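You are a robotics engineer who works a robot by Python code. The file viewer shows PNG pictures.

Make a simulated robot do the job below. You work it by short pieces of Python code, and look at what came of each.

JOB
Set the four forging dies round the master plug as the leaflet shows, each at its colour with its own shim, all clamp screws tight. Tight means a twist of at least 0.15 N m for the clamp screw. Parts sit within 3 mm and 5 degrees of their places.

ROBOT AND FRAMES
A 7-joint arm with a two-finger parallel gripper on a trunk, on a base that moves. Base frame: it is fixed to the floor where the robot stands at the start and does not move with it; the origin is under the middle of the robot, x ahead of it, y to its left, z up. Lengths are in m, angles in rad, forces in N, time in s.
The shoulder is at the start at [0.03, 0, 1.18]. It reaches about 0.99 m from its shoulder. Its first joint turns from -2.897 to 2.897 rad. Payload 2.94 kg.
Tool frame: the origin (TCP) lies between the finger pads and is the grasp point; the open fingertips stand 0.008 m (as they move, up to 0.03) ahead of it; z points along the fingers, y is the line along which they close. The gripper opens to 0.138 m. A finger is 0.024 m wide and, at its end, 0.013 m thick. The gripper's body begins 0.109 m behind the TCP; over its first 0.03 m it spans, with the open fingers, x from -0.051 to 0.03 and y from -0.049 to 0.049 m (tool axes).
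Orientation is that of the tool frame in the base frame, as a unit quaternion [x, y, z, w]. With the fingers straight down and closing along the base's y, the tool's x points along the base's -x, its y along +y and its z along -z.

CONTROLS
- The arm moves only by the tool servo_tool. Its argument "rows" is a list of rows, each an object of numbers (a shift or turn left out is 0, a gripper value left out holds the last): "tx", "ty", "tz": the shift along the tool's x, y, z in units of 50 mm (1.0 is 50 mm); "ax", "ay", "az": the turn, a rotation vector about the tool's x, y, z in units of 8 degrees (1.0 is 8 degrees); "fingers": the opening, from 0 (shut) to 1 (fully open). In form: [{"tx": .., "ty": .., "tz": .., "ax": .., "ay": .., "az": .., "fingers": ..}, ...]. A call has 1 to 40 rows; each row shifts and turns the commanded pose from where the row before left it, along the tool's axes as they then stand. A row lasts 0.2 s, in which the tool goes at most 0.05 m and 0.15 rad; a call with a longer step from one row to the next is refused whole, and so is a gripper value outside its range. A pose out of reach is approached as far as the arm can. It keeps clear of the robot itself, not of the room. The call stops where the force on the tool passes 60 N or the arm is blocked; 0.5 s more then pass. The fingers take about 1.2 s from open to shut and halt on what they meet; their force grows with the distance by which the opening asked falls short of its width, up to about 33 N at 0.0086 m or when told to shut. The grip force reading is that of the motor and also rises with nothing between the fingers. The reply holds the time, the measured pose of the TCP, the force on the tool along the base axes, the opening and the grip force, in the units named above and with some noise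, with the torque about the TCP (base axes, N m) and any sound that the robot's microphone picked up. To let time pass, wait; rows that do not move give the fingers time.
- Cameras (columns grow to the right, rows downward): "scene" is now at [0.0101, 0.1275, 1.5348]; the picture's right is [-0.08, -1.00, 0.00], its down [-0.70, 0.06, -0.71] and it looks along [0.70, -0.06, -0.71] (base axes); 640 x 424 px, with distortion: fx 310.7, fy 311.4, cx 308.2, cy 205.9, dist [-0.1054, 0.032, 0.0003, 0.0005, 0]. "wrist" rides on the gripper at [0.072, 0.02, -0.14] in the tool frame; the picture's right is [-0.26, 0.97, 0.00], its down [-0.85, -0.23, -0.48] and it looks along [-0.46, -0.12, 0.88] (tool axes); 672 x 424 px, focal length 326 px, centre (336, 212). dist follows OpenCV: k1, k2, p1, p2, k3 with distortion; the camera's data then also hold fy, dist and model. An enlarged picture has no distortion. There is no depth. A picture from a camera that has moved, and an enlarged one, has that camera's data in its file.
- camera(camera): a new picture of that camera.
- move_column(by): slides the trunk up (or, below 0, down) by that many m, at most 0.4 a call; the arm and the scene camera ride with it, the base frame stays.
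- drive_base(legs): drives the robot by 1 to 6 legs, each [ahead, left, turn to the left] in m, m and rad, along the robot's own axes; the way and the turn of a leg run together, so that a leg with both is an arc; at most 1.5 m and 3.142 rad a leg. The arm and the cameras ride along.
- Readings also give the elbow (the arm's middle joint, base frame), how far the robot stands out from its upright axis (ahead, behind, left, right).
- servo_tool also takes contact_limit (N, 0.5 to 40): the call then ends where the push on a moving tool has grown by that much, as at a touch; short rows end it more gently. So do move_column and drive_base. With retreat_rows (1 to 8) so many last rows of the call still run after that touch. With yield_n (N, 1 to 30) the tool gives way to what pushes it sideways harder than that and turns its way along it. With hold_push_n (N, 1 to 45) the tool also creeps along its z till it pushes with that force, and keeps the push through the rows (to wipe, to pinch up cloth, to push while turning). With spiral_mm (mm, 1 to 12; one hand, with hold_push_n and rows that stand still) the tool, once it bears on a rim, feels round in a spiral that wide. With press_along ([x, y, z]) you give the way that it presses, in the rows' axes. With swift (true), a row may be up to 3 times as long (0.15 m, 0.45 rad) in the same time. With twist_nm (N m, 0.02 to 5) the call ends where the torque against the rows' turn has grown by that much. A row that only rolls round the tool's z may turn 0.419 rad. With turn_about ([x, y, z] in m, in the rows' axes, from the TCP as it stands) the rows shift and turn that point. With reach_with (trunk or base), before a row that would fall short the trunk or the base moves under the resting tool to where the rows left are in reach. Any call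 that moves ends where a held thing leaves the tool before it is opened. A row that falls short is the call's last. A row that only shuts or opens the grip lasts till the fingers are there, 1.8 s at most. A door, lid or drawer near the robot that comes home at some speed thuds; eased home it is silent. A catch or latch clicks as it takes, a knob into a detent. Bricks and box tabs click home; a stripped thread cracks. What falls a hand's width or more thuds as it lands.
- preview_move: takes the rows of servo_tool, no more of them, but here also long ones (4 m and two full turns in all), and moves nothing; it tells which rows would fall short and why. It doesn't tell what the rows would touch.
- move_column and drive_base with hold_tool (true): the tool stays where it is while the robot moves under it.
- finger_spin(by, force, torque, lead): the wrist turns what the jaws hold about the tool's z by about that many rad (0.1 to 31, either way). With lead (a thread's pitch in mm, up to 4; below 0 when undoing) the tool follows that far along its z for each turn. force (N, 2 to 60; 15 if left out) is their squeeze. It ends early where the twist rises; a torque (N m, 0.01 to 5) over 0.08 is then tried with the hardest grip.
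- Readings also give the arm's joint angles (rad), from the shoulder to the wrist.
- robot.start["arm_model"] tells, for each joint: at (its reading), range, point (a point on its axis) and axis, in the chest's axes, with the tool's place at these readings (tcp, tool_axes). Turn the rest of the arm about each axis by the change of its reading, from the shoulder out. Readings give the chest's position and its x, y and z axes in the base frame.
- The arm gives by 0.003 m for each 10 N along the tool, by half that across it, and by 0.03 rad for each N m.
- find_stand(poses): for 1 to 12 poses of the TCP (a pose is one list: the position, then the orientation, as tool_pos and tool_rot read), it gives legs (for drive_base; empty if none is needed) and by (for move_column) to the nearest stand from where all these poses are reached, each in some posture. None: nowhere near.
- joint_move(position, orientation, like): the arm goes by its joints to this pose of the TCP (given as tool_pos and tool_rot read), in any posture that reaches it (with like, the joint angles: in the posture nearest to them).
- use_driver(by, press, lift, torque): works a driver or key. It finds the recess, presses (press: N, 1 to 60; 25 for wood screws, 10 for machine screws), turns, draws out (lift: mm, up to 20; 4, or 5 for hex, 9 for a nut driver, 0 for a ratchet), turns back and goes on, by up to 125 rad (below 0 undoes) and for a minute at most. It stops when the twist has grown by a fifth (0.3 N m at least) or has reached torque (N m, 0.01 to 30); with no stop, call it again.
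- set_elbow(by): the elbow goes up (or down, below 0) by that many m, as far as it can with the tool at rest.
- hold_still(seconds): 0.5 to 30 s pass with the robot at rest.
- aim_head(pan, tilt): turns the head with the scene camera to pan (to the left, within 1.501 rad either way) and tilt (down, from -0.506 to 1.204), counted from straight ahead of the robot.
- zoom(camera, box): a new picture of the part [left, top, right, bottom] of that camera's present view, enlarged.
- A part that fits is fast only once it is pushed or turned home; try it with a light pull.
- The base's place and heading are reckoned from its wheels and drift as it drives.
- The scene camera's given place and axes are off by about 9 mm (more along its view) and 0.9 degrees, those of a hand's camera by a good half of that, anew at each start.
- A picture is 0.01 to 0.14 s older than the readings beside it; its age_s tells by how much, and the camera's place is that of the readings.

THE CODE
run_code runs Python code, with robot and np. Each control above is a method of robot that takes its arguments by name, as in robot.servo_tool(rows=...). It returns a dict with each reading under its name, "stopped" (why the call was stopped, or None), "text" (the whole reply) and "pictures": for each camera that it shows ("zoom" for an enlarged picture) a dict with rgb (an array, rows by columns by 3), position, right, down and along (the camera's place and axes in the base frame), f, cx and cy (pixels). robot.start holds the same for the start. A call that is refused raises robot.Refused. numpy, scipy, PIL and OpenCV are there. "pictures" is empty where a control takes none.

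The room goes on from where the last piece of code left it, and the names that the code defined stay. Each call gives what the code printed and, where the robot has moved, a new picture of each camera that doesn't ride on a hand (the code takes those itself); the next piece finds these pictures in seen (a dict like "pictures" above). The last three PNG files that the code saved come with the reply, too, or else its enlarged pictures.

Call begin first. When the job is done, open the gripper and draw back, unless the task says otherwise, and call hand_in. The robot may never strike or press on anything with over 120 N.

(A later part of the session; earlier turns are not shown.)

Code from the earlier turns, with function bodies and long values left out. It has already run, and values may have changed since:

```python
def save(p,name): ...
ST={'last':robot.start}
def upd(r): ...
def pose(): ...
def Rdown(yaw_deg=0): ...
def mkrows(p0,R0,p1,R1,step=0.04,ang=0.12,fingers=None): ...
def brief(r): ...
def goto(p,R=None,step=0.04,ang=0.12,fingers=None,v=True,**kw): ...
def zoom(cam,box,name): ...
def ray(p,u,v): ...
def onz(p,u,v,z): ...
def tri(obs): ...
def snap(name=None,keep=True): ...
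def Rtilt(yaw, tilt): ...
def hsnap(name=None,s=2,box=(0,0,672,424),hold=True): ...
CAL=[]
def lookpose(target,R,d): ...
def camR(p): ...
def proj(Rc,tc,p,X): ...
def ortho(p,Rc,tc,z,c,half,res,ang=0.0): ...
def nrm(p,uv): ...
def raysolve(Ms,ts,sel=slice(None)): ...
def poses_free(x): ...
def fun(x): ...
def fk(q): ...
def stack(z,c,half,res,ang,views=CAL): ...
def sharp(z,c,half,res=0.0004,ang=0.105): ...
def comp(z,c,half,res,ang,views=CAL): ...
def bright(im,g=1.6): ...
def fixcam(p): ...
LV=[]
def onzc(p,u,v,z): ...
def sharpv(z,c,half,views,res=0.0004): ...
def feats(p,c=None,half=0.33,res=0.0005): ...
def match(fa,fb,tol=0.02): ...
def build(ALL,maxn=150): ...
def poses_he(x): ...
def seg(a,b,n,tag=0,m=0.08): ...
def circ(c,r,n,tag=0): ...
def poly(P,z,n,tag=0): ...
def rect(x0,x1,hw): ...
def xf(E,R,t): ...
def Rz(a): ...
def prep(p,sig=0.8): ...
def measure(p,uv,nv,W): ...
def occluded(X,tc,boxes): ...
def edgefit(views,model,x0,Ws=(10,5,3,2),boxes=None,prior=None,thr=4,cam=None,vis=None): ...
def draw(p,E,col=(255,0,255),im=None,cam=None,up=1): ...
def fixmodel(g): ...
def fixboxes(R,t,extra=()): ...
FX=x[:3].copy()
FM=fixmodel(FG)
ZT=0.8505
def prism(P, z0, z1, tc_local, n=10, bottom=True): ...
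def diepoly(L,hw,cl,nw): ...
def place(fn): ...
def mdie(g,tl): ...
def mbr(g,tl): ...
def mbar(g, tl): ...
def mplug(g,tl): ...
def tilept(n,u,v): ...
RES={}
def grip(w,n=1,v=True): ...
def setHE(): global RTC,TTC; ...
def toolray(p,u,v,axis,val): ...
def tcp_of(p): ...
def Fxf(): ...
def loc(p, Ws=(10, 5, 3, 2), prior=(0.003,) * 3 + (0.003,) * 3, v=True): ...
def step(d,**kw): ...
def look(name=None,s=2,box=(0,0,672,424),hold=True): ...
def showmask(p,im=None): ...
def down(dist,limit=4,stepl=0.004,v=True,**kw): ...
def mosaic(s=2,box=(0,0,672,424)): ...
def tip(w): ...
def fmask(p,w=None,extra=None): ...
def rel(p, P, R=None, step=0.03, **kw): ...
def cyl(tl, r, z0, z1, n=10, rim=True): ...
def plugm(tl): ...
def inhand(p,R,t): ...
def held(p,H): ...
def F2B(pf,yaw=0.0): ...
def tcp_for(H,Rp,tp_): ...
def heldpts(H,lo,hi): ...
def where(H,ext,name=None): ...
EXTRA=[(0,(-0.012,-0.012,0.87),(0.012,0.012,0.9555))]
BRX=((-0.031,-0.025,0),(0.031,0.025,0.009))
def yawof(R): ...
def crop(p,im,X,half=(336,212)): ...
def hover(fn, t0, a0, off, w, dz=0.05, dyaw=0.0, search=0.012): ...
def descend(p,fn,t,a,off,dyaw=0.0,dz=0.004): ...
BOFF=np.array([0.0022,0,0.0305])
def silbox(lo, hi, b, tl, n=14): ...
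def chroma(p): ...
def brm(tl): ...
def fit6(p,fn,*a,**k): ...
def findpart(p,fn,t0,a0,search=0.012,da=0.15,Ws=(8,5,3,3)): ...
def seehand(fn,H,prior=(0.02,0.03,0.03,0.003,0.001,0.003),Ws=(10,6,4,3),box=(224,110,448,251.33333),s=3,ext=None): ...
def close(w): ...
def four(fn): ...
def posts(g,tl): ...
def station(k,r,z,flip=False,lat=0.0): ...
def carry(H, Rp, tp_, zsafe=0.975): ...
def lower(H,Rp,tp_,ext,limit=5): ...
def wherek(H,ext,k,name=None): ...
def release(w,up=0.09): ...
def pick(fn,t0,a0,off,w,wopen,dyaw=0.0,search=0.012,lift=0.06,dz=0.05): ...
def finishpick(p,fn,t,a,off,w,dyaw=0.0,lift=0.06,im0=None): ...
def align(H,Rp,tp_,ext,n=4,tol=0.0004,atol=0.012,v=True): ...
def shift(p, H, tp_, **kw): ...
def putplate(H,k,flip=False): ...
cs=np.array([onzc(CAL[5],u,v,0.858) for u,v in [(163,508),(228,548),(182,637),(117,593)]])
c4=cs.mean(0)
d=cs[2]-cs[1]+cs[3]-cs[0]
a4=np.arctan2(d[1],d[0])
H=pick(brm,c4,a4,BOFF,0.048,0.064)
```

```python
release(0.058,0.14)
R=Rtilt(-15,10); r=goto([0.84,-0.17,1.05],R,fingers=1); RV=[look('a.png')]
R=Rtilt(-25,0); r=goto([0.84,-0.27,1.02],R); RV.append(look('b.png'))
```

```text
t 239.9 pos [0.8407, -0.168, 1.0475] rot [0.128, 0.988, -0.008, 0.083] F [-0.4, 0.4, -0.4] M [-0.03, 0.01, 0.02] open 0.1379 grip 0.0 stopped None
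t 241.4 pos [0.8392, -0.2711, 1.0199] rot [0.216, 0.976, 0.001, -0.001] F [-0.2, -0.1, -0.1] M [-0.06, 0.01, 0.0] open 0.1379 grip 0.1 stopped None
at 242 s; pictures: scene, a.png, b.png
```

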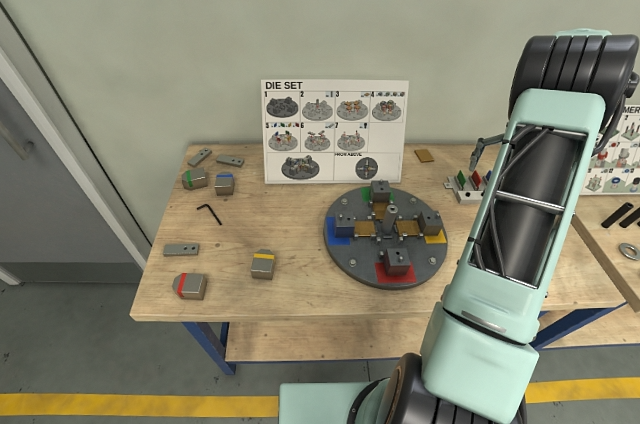

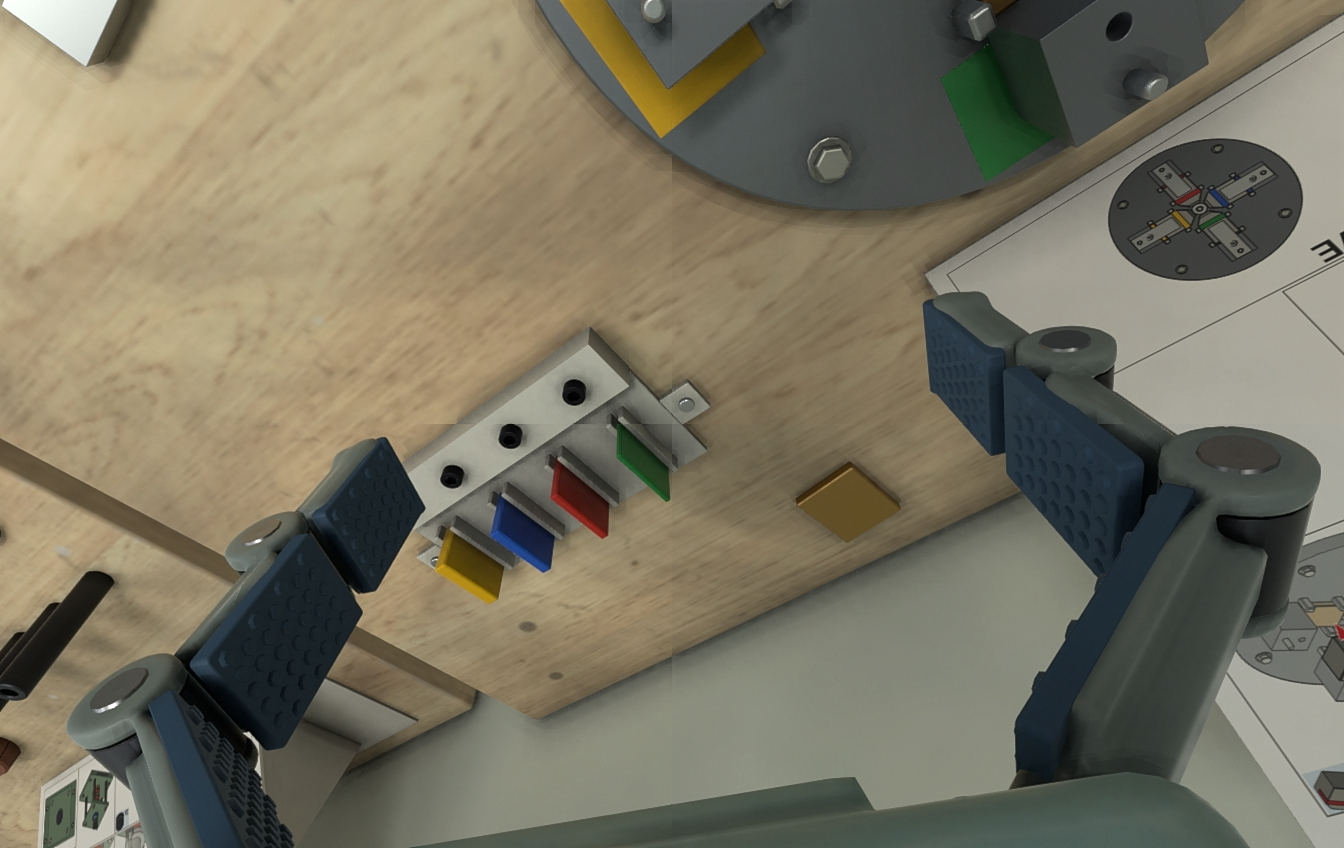

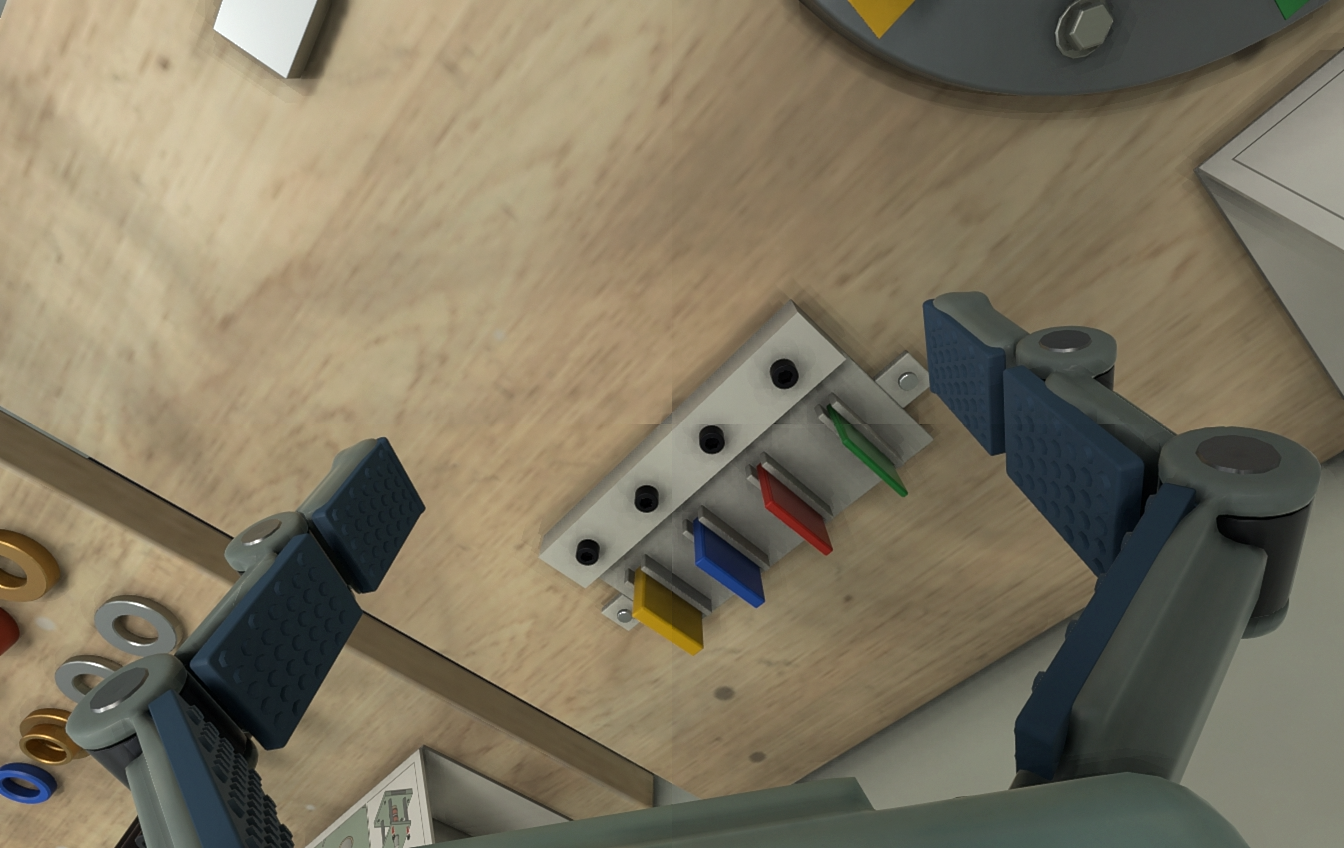

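```python
p=RV[0]
cs=np.array([onzc(p,u,v,0.858) for u,v in [(797,503),(851,468),(900,508),(848,542)]]); print(cs.round(4),np.linalg.norm(np.diff(cs,axis=0),axis=1))
c3=cs.mean(0); c3[2]=ZT; d=cs[2]-cs[1]+cs[3]-cs[0]; a3=np.arctan2(d[1],d[0]); print(np.degrees(a3))
t,a,info,E=findpart(p,brm,c3,a3); print(t,np.degrees(a),info); c3,a3=t,a
def toF(X): R,t=Fxf(); return R.inv().apply(np.array(X)-t)
print('br3 F',toF(c3),'leaflet corner',toF(onzc(RV[1],1198,170,ZT)),toF(onzc(RV[1],1344,397,ZT)),'back edge',toF(onzc(p,1015,493,ZT)),toF(onzc(p,540,718,ZT)))
print('robot',toF([0.2588,0.0279,0]),'front edge',toF(onzc(LV[0],1185,272,ZT)),toF(onzc(LV[0],660,0,ZT)),'left edge',toF(onzc(LV[0],775,785,ZT)))
def tric(obs):
    A=np.zeros((3,3));b=np.zeros(3)
    for p,u,v in obs:
        d=p['Rc'].apply([(u+0.5-p['cx'])/p['f'],(v+0.5-p['cy'])/p['f'],1]); d/=np.linalg.norm(d); M=np.eye(3)-np.outer(d,d);A+=M;b+=M@p['tc']
    return np.linalg.solve(A,b)
print('screw1',toF(tric([(RV[0],574,394),(RV[1],785,375)])),'screw3',toF(tric([(RV[0],451,478),(RV[1],646,500)])),'green tip',toF(tric([(RV[0],669,499),(RV[1],905,494)])),'yellow tip',toF(tric([(RV[0],495,601),(RV[1],698,653)])))
save(crop(p,draw(p,E),t),'a.png')
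```

```text
[[ 1.0841 -0.1925  0.858 ]
 [ 1.0735 -0.1488  0.858 ]
 [ 1.129  -0.1326  0.858 ]
 [ 1.1425 -0.1767  0.858 ]] [0.04498921 0.05780335 0.04614945]
15.703121286619709
[ 1.10836233 -0.16295606  0.8505    ] 15.406851808652414 {'n': 37, 'med': 0.24, 'inl': 1.0, 'dz': np.float64(-0.01)}
br3 F [ 0.32401244 -0.20229666  0.8505    ] leaflet corner [ 0.19563551 -0.08538203  0.8505    ] [ 0.36280734 -0.08601723  0.8505    ] back edge [ 0.3973051  -0.10472274  0.8505    ] [ 0.39680091 -0.57254097  0.8505    ]
robot [-0.49546601  0.09204538  0.        ] front edge [-0.21861493  0.61524815  0.8505    ] [-0.22391777  0.3259463   0.8505    ] left edge [0.24108877 0.61633349 0.8505    ]
screw1 [ 0.12132786 -0.27390927  0.87794449] screw3 [ 0.12050568 -0.37275875  0.87865168] green tip [ 0.2071289  -0.2742913   0.89318609] yellow tip [ 0.20970871 -0.42647077  0.89172964]
at 242 s; pictures: a.png
```

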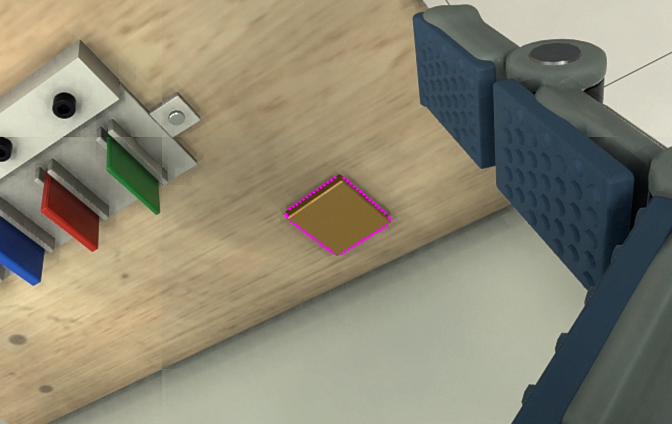

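```python
def base():
    r=ST['last']; CA=np.array(r['chest axes']); return np.array(r['chest position'][:2]),np.arctan2(CA[0][1],CA[0][0])
def drive_to(xf_,yf_,hd=0.0):
    b,h=base(); T=F2B([xf_,yf_,0])[1][:2]; d=Rz(-h).apply(np.r_[T-b,0]); turn=FX[2]+hd-h
    r=upd(robot.drive_base(legs=[[float(d[0]),float(d[1]),float(turn) if abs(turn)>0.012 else 0.0]])); print('drive',d.round(3),r['stopped'],r['text'].split('\n')[-1]); print('robot in F',toF(np.r_[base()[0],0]).round(3),base()[1]); return r
def home(z=1.10,ahead=0.42):
    b,h=base(); c0=pose()[0]
    if c0[2]<z: goto([c0[0],c0[1],z],v=False)
    return goto(np.r_[b+ahead*np.array([np.cos(h),np.sin(h)]),z],Rdown(np.degrees(h)),v=False)
def reloc(yaws=(7,),search=0.025):
    global FX
    vs=[]
    for yaw in yaws:
        R=Rdown(yaw); goto(lookpose(F2B([0,0,0.88])[1],R,0.2),R,v=False); vs.append(look())
    fn=lambda tl:FM
    t,a,info,E=findpart(vs[0],fn,np.r_[FX[:2],0],FX[2],search,0.05)
    x,info=edgefit(vs,lambda x,p:xf(FM,Rz(x[2]),np.r_[x[:2],0]),[t[0],t[1],a],Ws=(5,3,3),boxes=lambda x:fixboxes(Rz(x[2]),np.r_[x[:2],0],EXTRA))
    print('fixture moved by',((x-FX)*1000).round(1),info); FX=x.copy(); loc(vs[0])
    return vs[0]
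PF=dict(br3=(toF(c3),a3-FX[2]))
for n,key in (('yel','yel'),('red','red'),('bar1','bar1')):
    x=RES[key][1]; PF[n]=(toF([x[0],x[1],ZT]),x[2]-FX[2])
print(PF)
home(); drive_to(-0.480,-0.22)
p=reloc((7,-40)); save(draw(p,xf(FM,*Fxf())),'a.png'); print('robot in F',toF(np.r_[base()[0],0]).round(3),ST['last']['joint angles'])
```

```text
{'br3': (array([ 0.32401244, -0.20229666,  0.8505    ]), np.float64(0.14505229965027572)), 'yel': (array([-0.12927478,  0.31871744,  0.8505    ]), np.float64(-0.11073109112079067)), 'red': (array([-0.15879134,  0.45165691,  0.8505    ]), np.float64(1.5286808918031216)), 'bar1': (array([-0.04601278,  0.50077216,  0.8505    ]), np.float64(1.6096089512996699))}
drive [ 0.019 -0.314  0.   ] None head pan, tilt: [0.0, 0.85]
robot in F [-0.477 -0.216  0.   ] 0.12179989796503911
fixture moved by [-0.1  0.9 -0.6] {'n': 580, 'med': 0.77, 'inl': 0.64}
loc [-1.51 -2.29  1.   -1.16 -0.07 -0.49] {'n': 280, 'med': 0.11, 'inl': 0.95}
robot in F [-0.478 -0.216  0.   ] [-0.696, 0.461, -0.07, 1.67, 0.03, 1.023, 1.433]
at 253 s; pictures: scene, a.png
```

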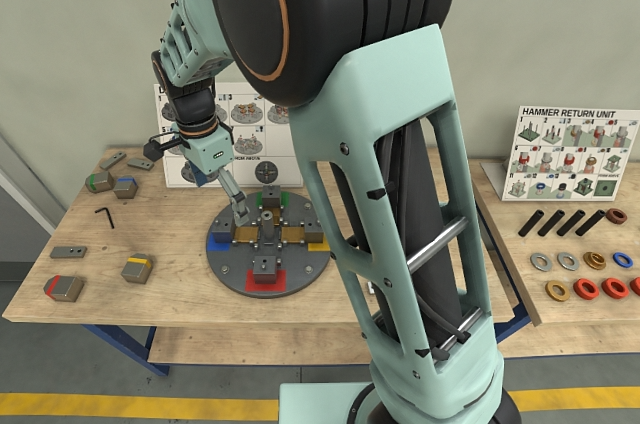

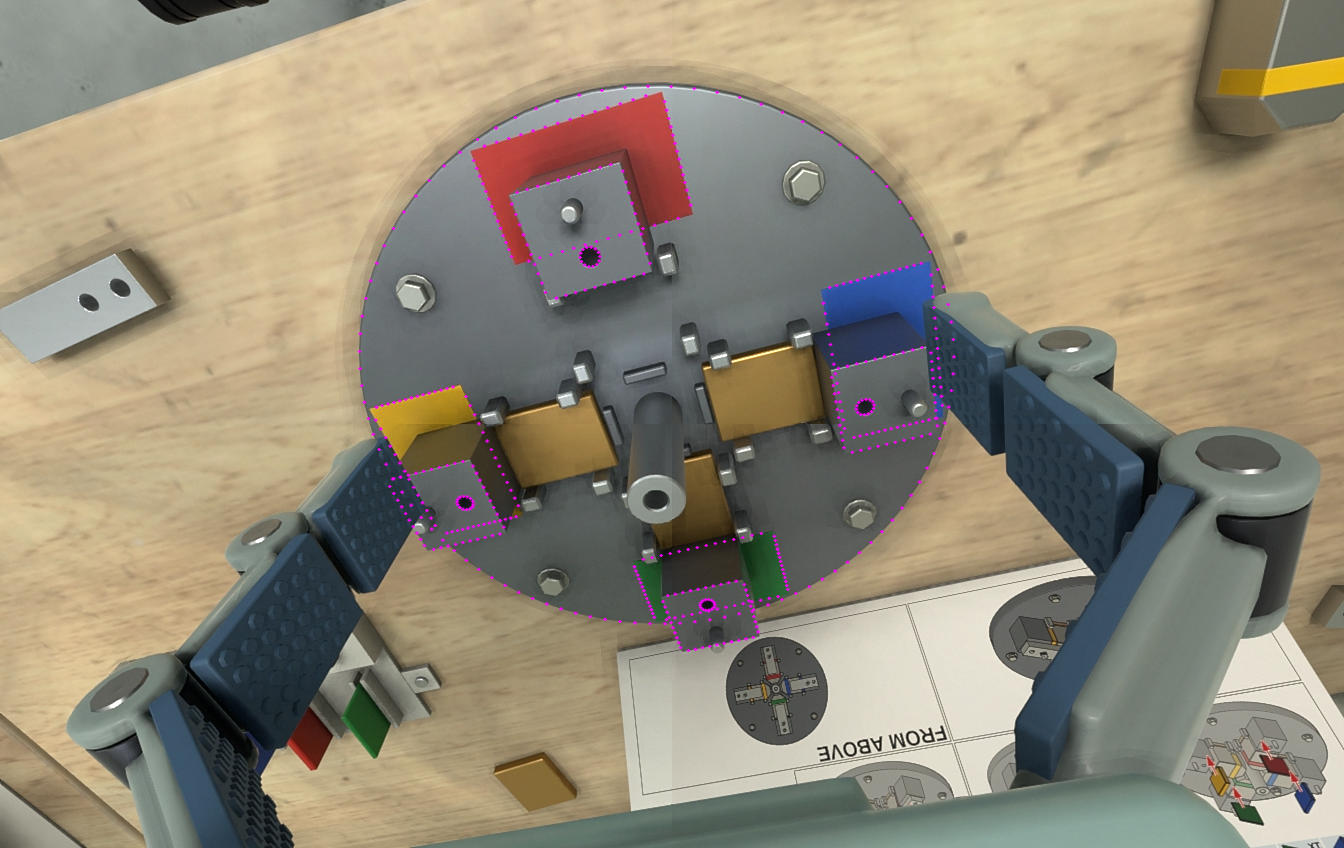

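```python
def tiltgrasp(t,yaw,tilt,w,fwd=0.003,gap=0.0008):
    R=Rtilt(yaw,tilt); tipc=np.array(t)+Rz(np.radians(yaw)).apply([fwd,0,0]); tipc[2]=ZT+0.012*np.sin(np.radians(tilt))+gap
    return tipc-R.apply([0,0,tip(w)]),R
def preview(*poses):
    p0,R0=pose(); rows=[]
    for P,R in poses: rows+=mkrows(p0,R0,np.array(P),R,step=0.06,ang=0.3); p0,R0=np.array(P),R
    print(len(rows),robot.preview_move(rows=rows)['text'])
R3,t3=F2B(*PF['br3']); a3=yawof(R3)
for tl in (14,17,20,23):
    P,R=tiltgrasp(t3,np.degrees(a3),tl,0.048); Ph=P-R.apply([0,0,0.06]); P1=Ph+[-0.12,0,0.07]
    preview((P1,R),(Ph,R),(P,R))
```

```text
12 every row is in reach
10 every row is in reach
11 every row is in reach
10 every row is in reach
at 253 s; pictures: scene
```

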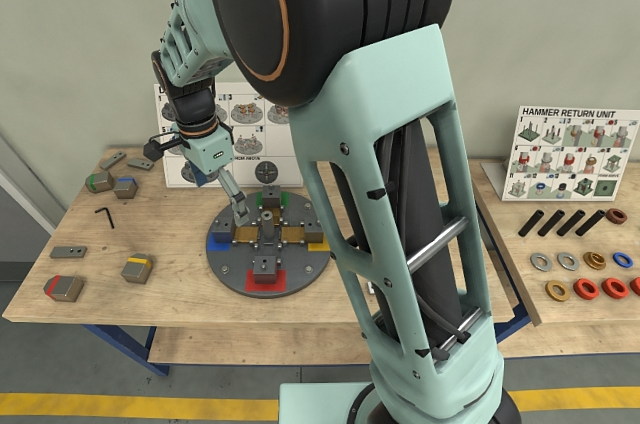

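```python
TL=18
P,R=tiltgrasp(t3,np.degrees(a3),TL,0.048); Ph=P-R.apply([0,0,0.06])
goto(F2B([0.05,-0.21,1.03])[1],R,fingers=0.066/0.138); goto(Ph+[-0.08,-0.01,0.06],R); goto(Ph,R); print(ST['last']['joint angles'])
p=look(); t,a,info,E=findpart(p,brm,t3,a3); print(t,np.degrees(a),info,(t-t3)*1000); save(draw(p,E),'a.png')
```

```text
t 255.7 pos [0.8348, -0.2054, 1.0289] rot [-0.13, 0.979, 0.023, 0.156] F [0.1, 0.2, 0.3] M [-0.01, -0.03, -0.02] open 0.0666 grip 0.1 stopped None
t 257.3 pos [1.0041, -0.1788, 0.9986] rot [-0.13, 0.979, 0.023, 0.155] F [0.1, 0.5, 0.1] M [-0.01, 0.01, 0.0] open 0.0666 grip 0.0 stopped None
t 258.4 pos [1.0849, -0.17, 0.9417] rot [-0.134, 0.979, 0.02, 0.153] F [0.0, -0.8, -0.3] M [0.02, -0.04, -0.01] open 0.0666 grip 0.0 stopped None
[0.012, 1.086, 0.026, 0.923, 0.028, 0.824, -0.171]
[ 1.1085771  -0.16140351  0.8505    ] 15.537361022159505 {'n': 41, 'med': 0.11, 'inl': 1.0, 'dz': np.float64(0.03)} [0.436221   0.88152596 0.        ]
at 259 s; pictures: scene, a.png
```

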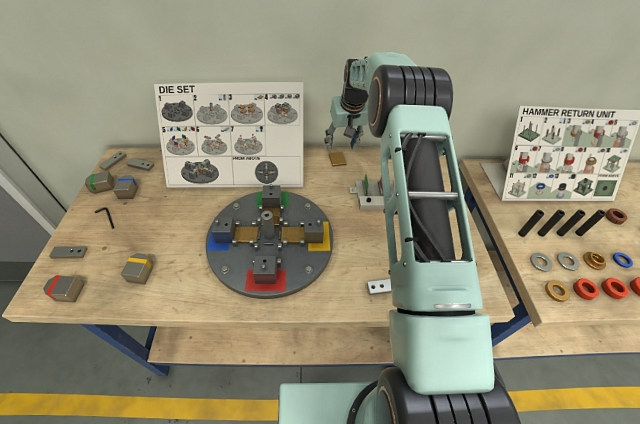

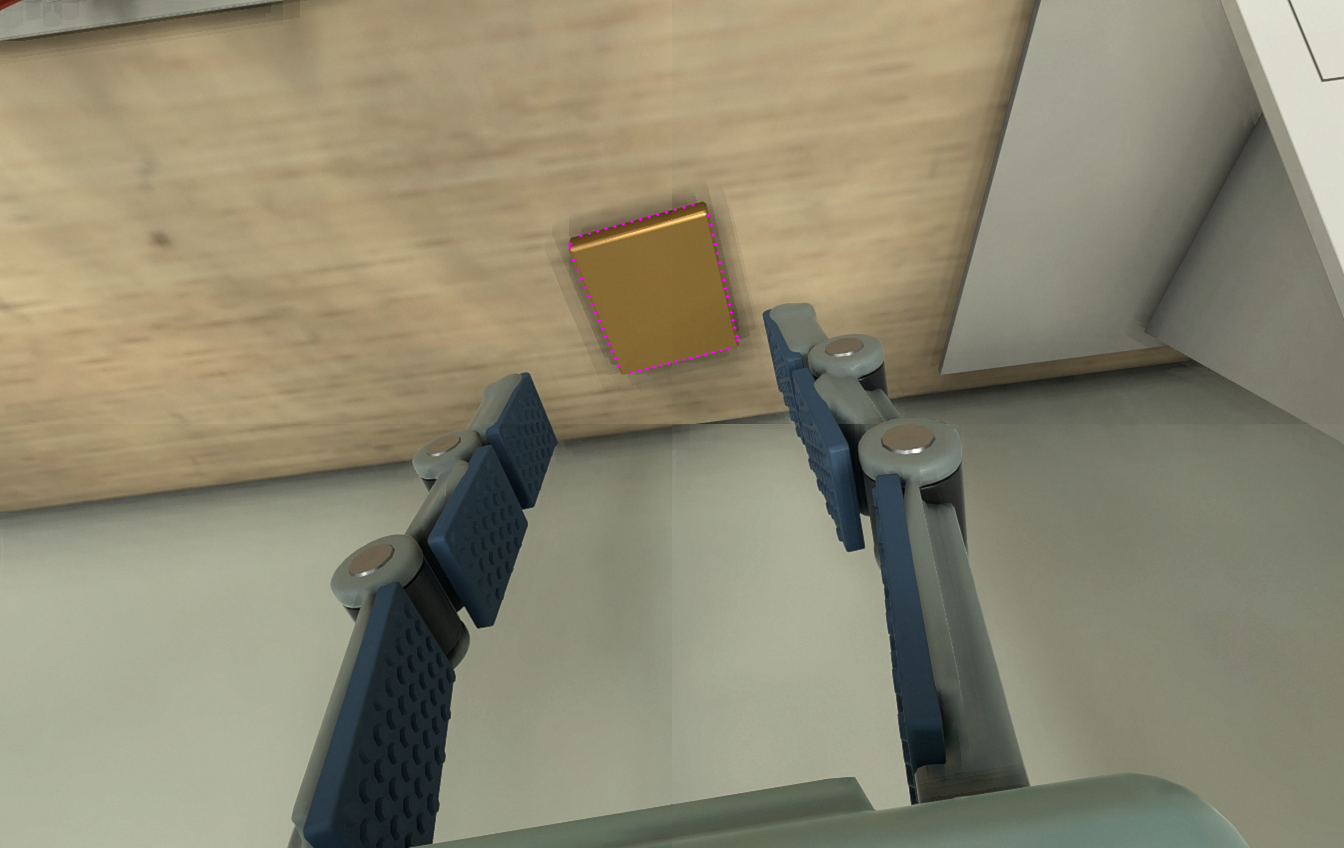

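```python
P,R=tiltgrasp(t,np.degrees(a),TL,0.048)
rel(p,P+[0,0,0.006],R,contact_limit=6)
p=look(); t,a,info,E=findpart(p,brm,t,a,0.004,0.025); P,R=tiltgrasp(t,np.degrees(a),TL,0.048); print(info,(tcp_of(p)[0]-P)*1000)
rel(p,P+[0,0,0.004],R,contact_limit=5); grip(0.055,v=False); down(0.008,limit=3,stepl=0.001)
r=grip(0.0)
p=look(s=1); H=inhand(p,Rz(a),t); H,im2=seehand(brm,H,prior=(0.02,0.03,0.03,0.003,0.003,0.003))
goto(pose()[0]+[-0.01,0,0.025],step=0.008)
H,im3=seehand(brm,H); save(np.hstack([im2,im3]),'a.png')
```

```text
{'n': 40, 'med': 0.13, 'inl': 0.98, 'dz': np.float64(-0.04)} [-0.655877    1.54988134  6.27769862]
t 265.6 pos [1.1014, -0.1626, 0.8813] rot [-0.129, 0.979, 0.022, 0.156] F [-0.5, 0.2, 0.2] M [0.01, 0.02, -0.05] open 0.0551 grip 0.0 stopped stopped in row 9: the force on the tool changed by as much as was asked; the commanded pose now lies on the row's line, as far along as the tool got
t 266.7 pos [1.1025, -0.1625, 0.8815] rot [-0.129, 0.979, 0.023, 0.156] F [-1.6, -0.7, 1.9] M [0.03, -0.09, -0.04] open 0.0481 grip 33.0 stopped None
in hand mm [ 5.53  0.22 31.45] rv [-0.0005  0.319   0.0063] {'n': 37, 'med': 0.07, 'inl': 1.0}
t 268.9 pos [1.0917, -0.164, 0.9054] rot [-0.129, 0.98, 0.021, 0.153] F [0.4, -0.7, -2.3] M [0.01, 0.02, -0.01] open 0.0481 grip 32.3 stopped None
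in hand mm [ 5.54  0.25 31.33] rv [0.003  0.3195 0.0077] {'n': 38, 'med': 0.06, 'inl': 1.0}
at 269 s; pictures: scene, a.png
```

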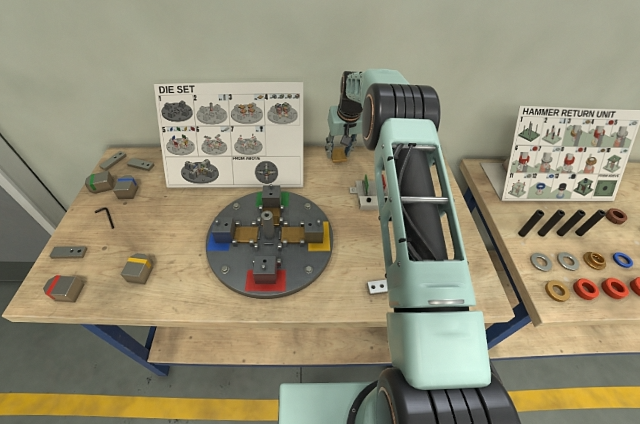

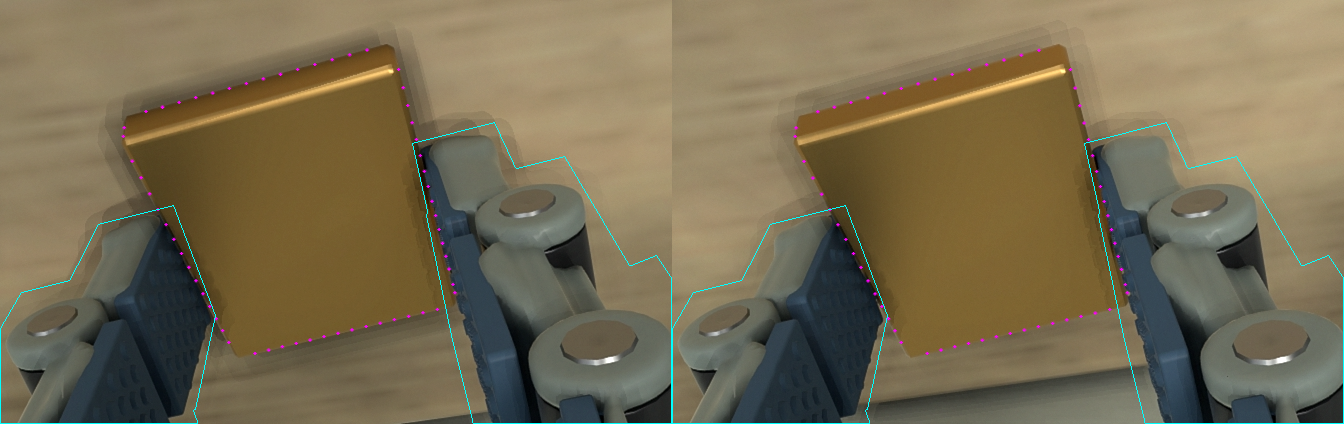

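```python
def setdown(H,xy,yaw,w,zs=0.92,up=0.08):
    Rp,tp_=F2B([xy[0],xy[1],ZT],yaw); carry(H,Rp,tp_,zsafe=zs)
    P,R=tcp_for(H,Rp,tp_); goto(P+[0,0,0.008],R,v=False,step=0.02); down(0.014,limit=3,stepl=0.002)
    p=look(s=1); Rh,th=held(p,H); grip(w,v=False); c0,R0=pose(); goto(c0+[0,0,0.03],step=0.01,v=False); goto(c0+[0,0,up],v=False)
    print('left at',toF(th).round(4)); return np.r_[th[:2],ZT],yawof(Rh)
goto(pose()[0]+[-0.03,-0.005,0.05]); goto(F2B([0.10,-0.21,0.98])[1])
t,a=setdown(H,(0.02,-0.26),0.0,0.062,zs=0.94)
BOFF2=np.array([-0.0022,0,0.0305])
goto(pose()[0]+[0,0,0.03],Rdown(np.degrees(a)))
H=pick(brm,t,a,BOFF2,0.048,0.064)
```

```text
t 270.3 pos [1.0625, -0.1689, 0.955] rot [-0.129, 0.979, 0.022, 0.153] F [0.3, -0.2, -1.9] M [0.01, 0.01, 0.01] open 0.0481 grip 32.3 stopped None
t 271.7 pos [0.8861, -0.1971, 0.9818] rot [-0.129, 0.979, 0.022, 0.153] F [0.7, 0.5, -1.1] M [0.0, 0.04, 0.02] open 0.0481 grip 32.2 stopped None
t 276.0 pos [0.8109, -0.2562, 0.8822] rot [-0.056, 0.986, 0.008, 0.156] F [0.5, 0.7, -2.7] M [-0.01, 0.02, -0.02] open 0.0481 grip 32.4 stopped stopped in row 7: the force on the tool changed by as much as was asked; the commanded pose now lies on the row's line, as far along as the tool got
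left at [ 0.0235 -0.2592  0.8512]
t 280.2 pos [0.8124, -0.2561, 0.9919] rot [-0.062, 0.998, 0.0, 0.0] F [-0.3, -0.4, -1.1] M [-0.01, -0.03, -0.01] open 0.0619 grip 0.1 stopped None
part [ 0.8142 -0.2552  0.8505] 6.74 {'n': 37, 'med': 0.17, 'inl': 1.0, 'dz': np.float64(-0.02)} moved [-2.6  0.4  0. ]
part [ 0.8152 -0.2566  0.8505] 6.73 {'n': 34, 'med': 0.37, 'inl': 0.82, 'dz': np.float64(0.07)} tcp err [-0.1 -0.7  3. ]
t 286.6 pos [0.8126, -0.256, 0.8814] rot [-0.059, 0.998, -0.001, 0.001] F [0.0, -0.6, 1.2] M [-0.02, 0.01, 0.02] open 0.048 grip 32.5 stopped None
in hand mm [-1.88  0.25 29.92] rv [ 0.0054  0.005  -0.0003] {'n': 35, 'med': 0.04, 'inl': 1.0}
t 289.0 pos [0.8119, -0.2567, 0.9404] rot [-0.059, 0.998, -0.001, 0.0] F [-0.1, 0.1, -0.9] M [-0.02, 0.0, -0.03] open 0.048 grip 32.2 stopped None
in hand mm [-1.94  0.22 29.99] rv [ 0.0078  0.0073 -0.0001] {'n': 36, 'med': 0.07, 'inl': 1.0}
at 290 s; pictures: scene, a.png
```

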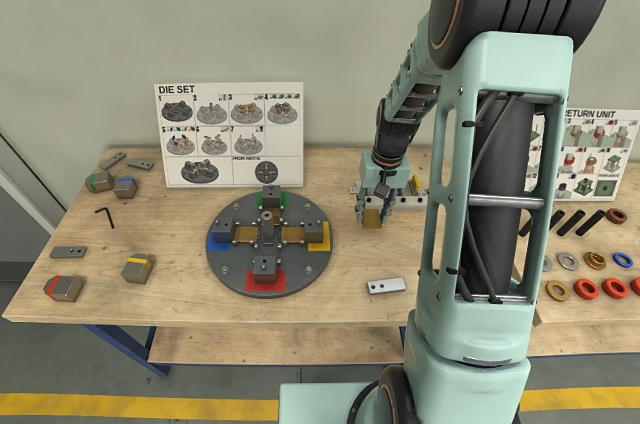

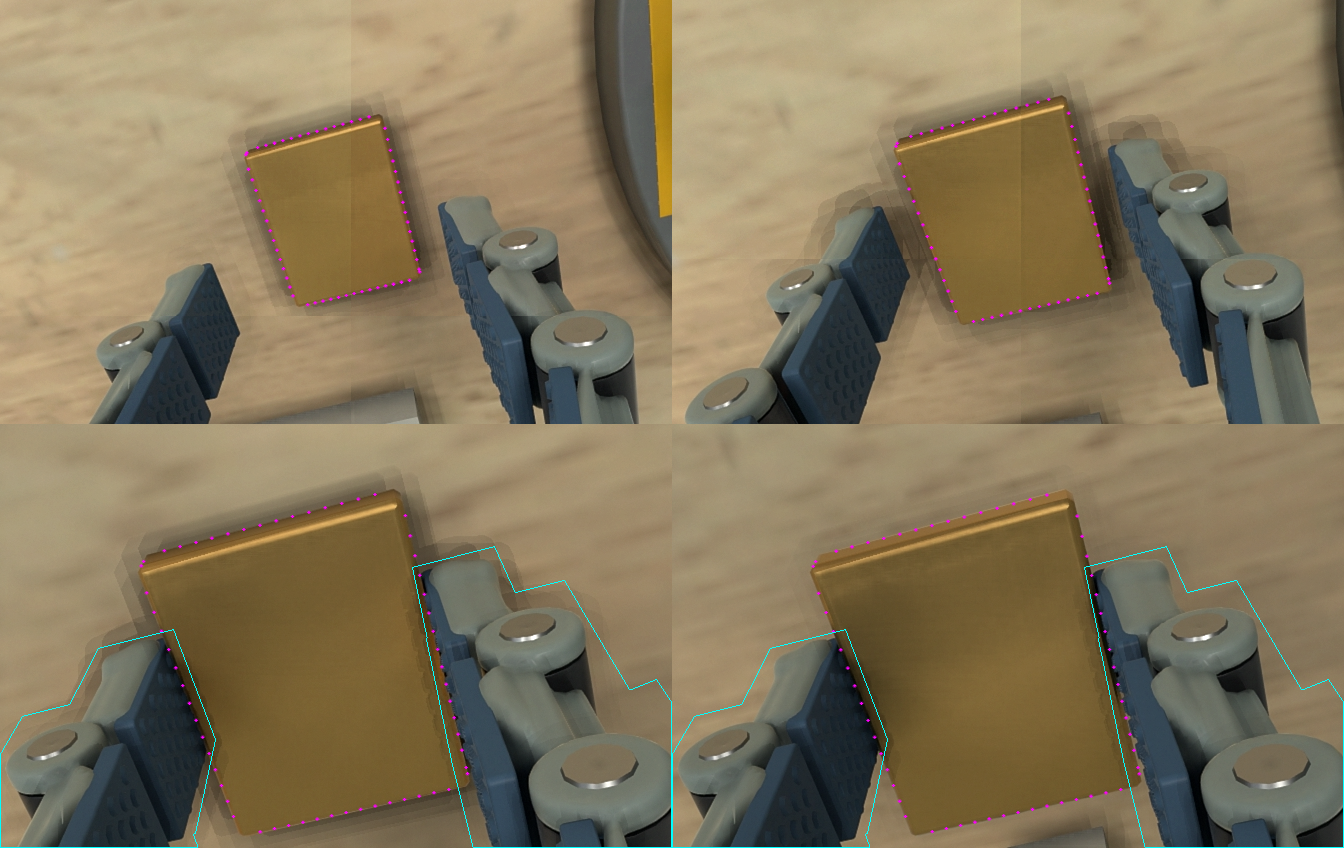

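```python
p=putplate(H,2,flip=True)
```

```text
err mm [3.4  0.12 1.85] rad [ 0.0034 -0.0042  0.0028] {'n': 179, 'med': 0.21, 'inl': 0.95} [-0.1  0.7 -0.2]
err mm [-0.8   0.06 -0.76] rad [ 0.0042 -0.0038  0.003 ] {'n': 158, 'med': 0.21, 'inl': 0.89} [-0.5  0.1  0.4]
err mm [ 0.76  0.2  -0.02] rad [ 0.0039 -0.0044  0.003 ] {'n': 164, 'med': 0.2, 'inl': 0.93} [-0.6  0.4 -0.3]
err mm [-0.2   0.28  0.38] rad [ 0.0037 -0.0043  0.0029] {'n': 157, 'med': 0.2, 'inl': 0.93} [-1.  -0.4  0.7]
part r,lat,z mm [60.23, 0.42, 879.41] rv [-0.0071, -0.0049, -3.139] {'n': 143, 'med': 0.18, 'inl': 0.9} F [0.07, 0.33, -1.94] M [0.03, -0.01, 0.01]
STOP stopped in row 6: the force on the tool changed by as much as was asked; the commanded pose now lies on the row's line, as far along as the tool got
part r,lat,z mm [60.02, 0.25, 871.43] rv [-0.0065, -0.0037, -3.139] {'n': 124, 'med': 0.16, 'inl': 0.87} F [0.13, 0.22, -2.11] M [0.01, -0.03, 0.01]
at 305 s; pictures: scene, a.png
```

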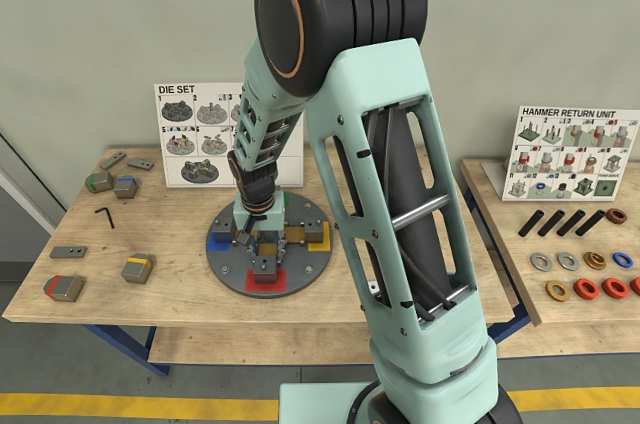

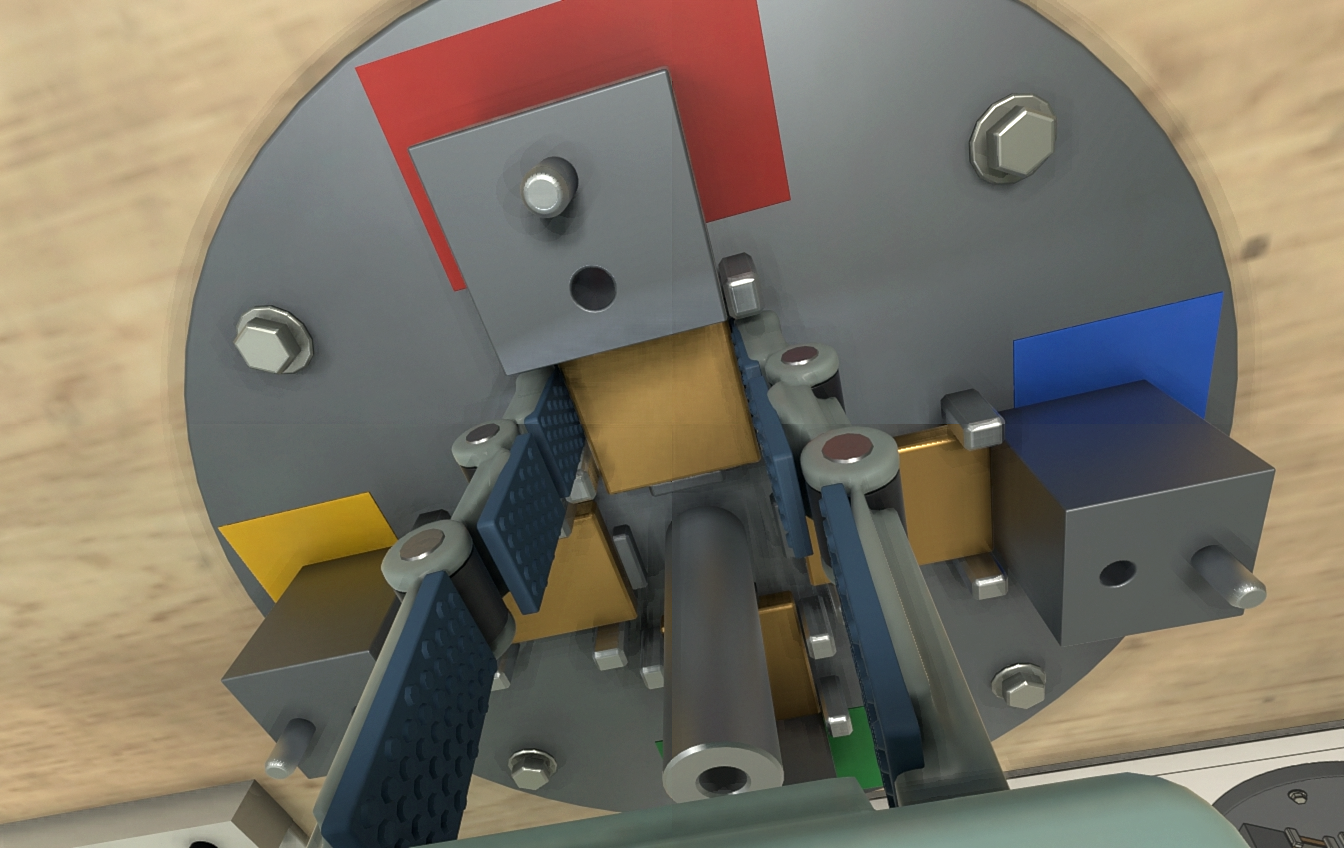

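```python
release(0.058,0.14)
T=F2B([0.16,-0.35,0.88])[1]; KV=[]
for yaw,tilt,d in [(7,0,0.15),(55,0,0.15),(-45,0,0.15),(7,-20,0.16)]:
    R=Rtilt(yaw,tilt); P=lookpose(T,R,d); r=goto(P,R,fingers=1,v=False); KV.append(look()); print(P.round(3),KV[-1]['tp'],KV[-1]['joints'])
save(KV[0],'a.png'); save(KV[1],'b.png'); save(KV[3],'c.png')
```

```text
[ 0.893 -0.319  1.012] [ 0.8931 -0.3188  1.0134] [0.164, 0.637, -0.058, 1.518, 0.037, 0.991, -0.23]
[ 0.909 -0.375  1.012] [ 0.909  -0.3723  1.0105] [0.384, 0.7, 0.129, 1.414, -0.093, 1.035, -1.082]
[ 0.928 -0.267  1.012] [ 0.9276 -0.2664  1.0123] [-0.044, 0.733, -0.248, 1.368, 0.188, 1.061, 0.674]
[ 0.94  -0.312  1.037] [ 0.9396 -0.3127  1.0377] [0.14, 1.112, -0.08, 0.6, 0.005, 1.773, -0.185]
at 320 s; pictures: scene, a.png, b.png, c.png
```

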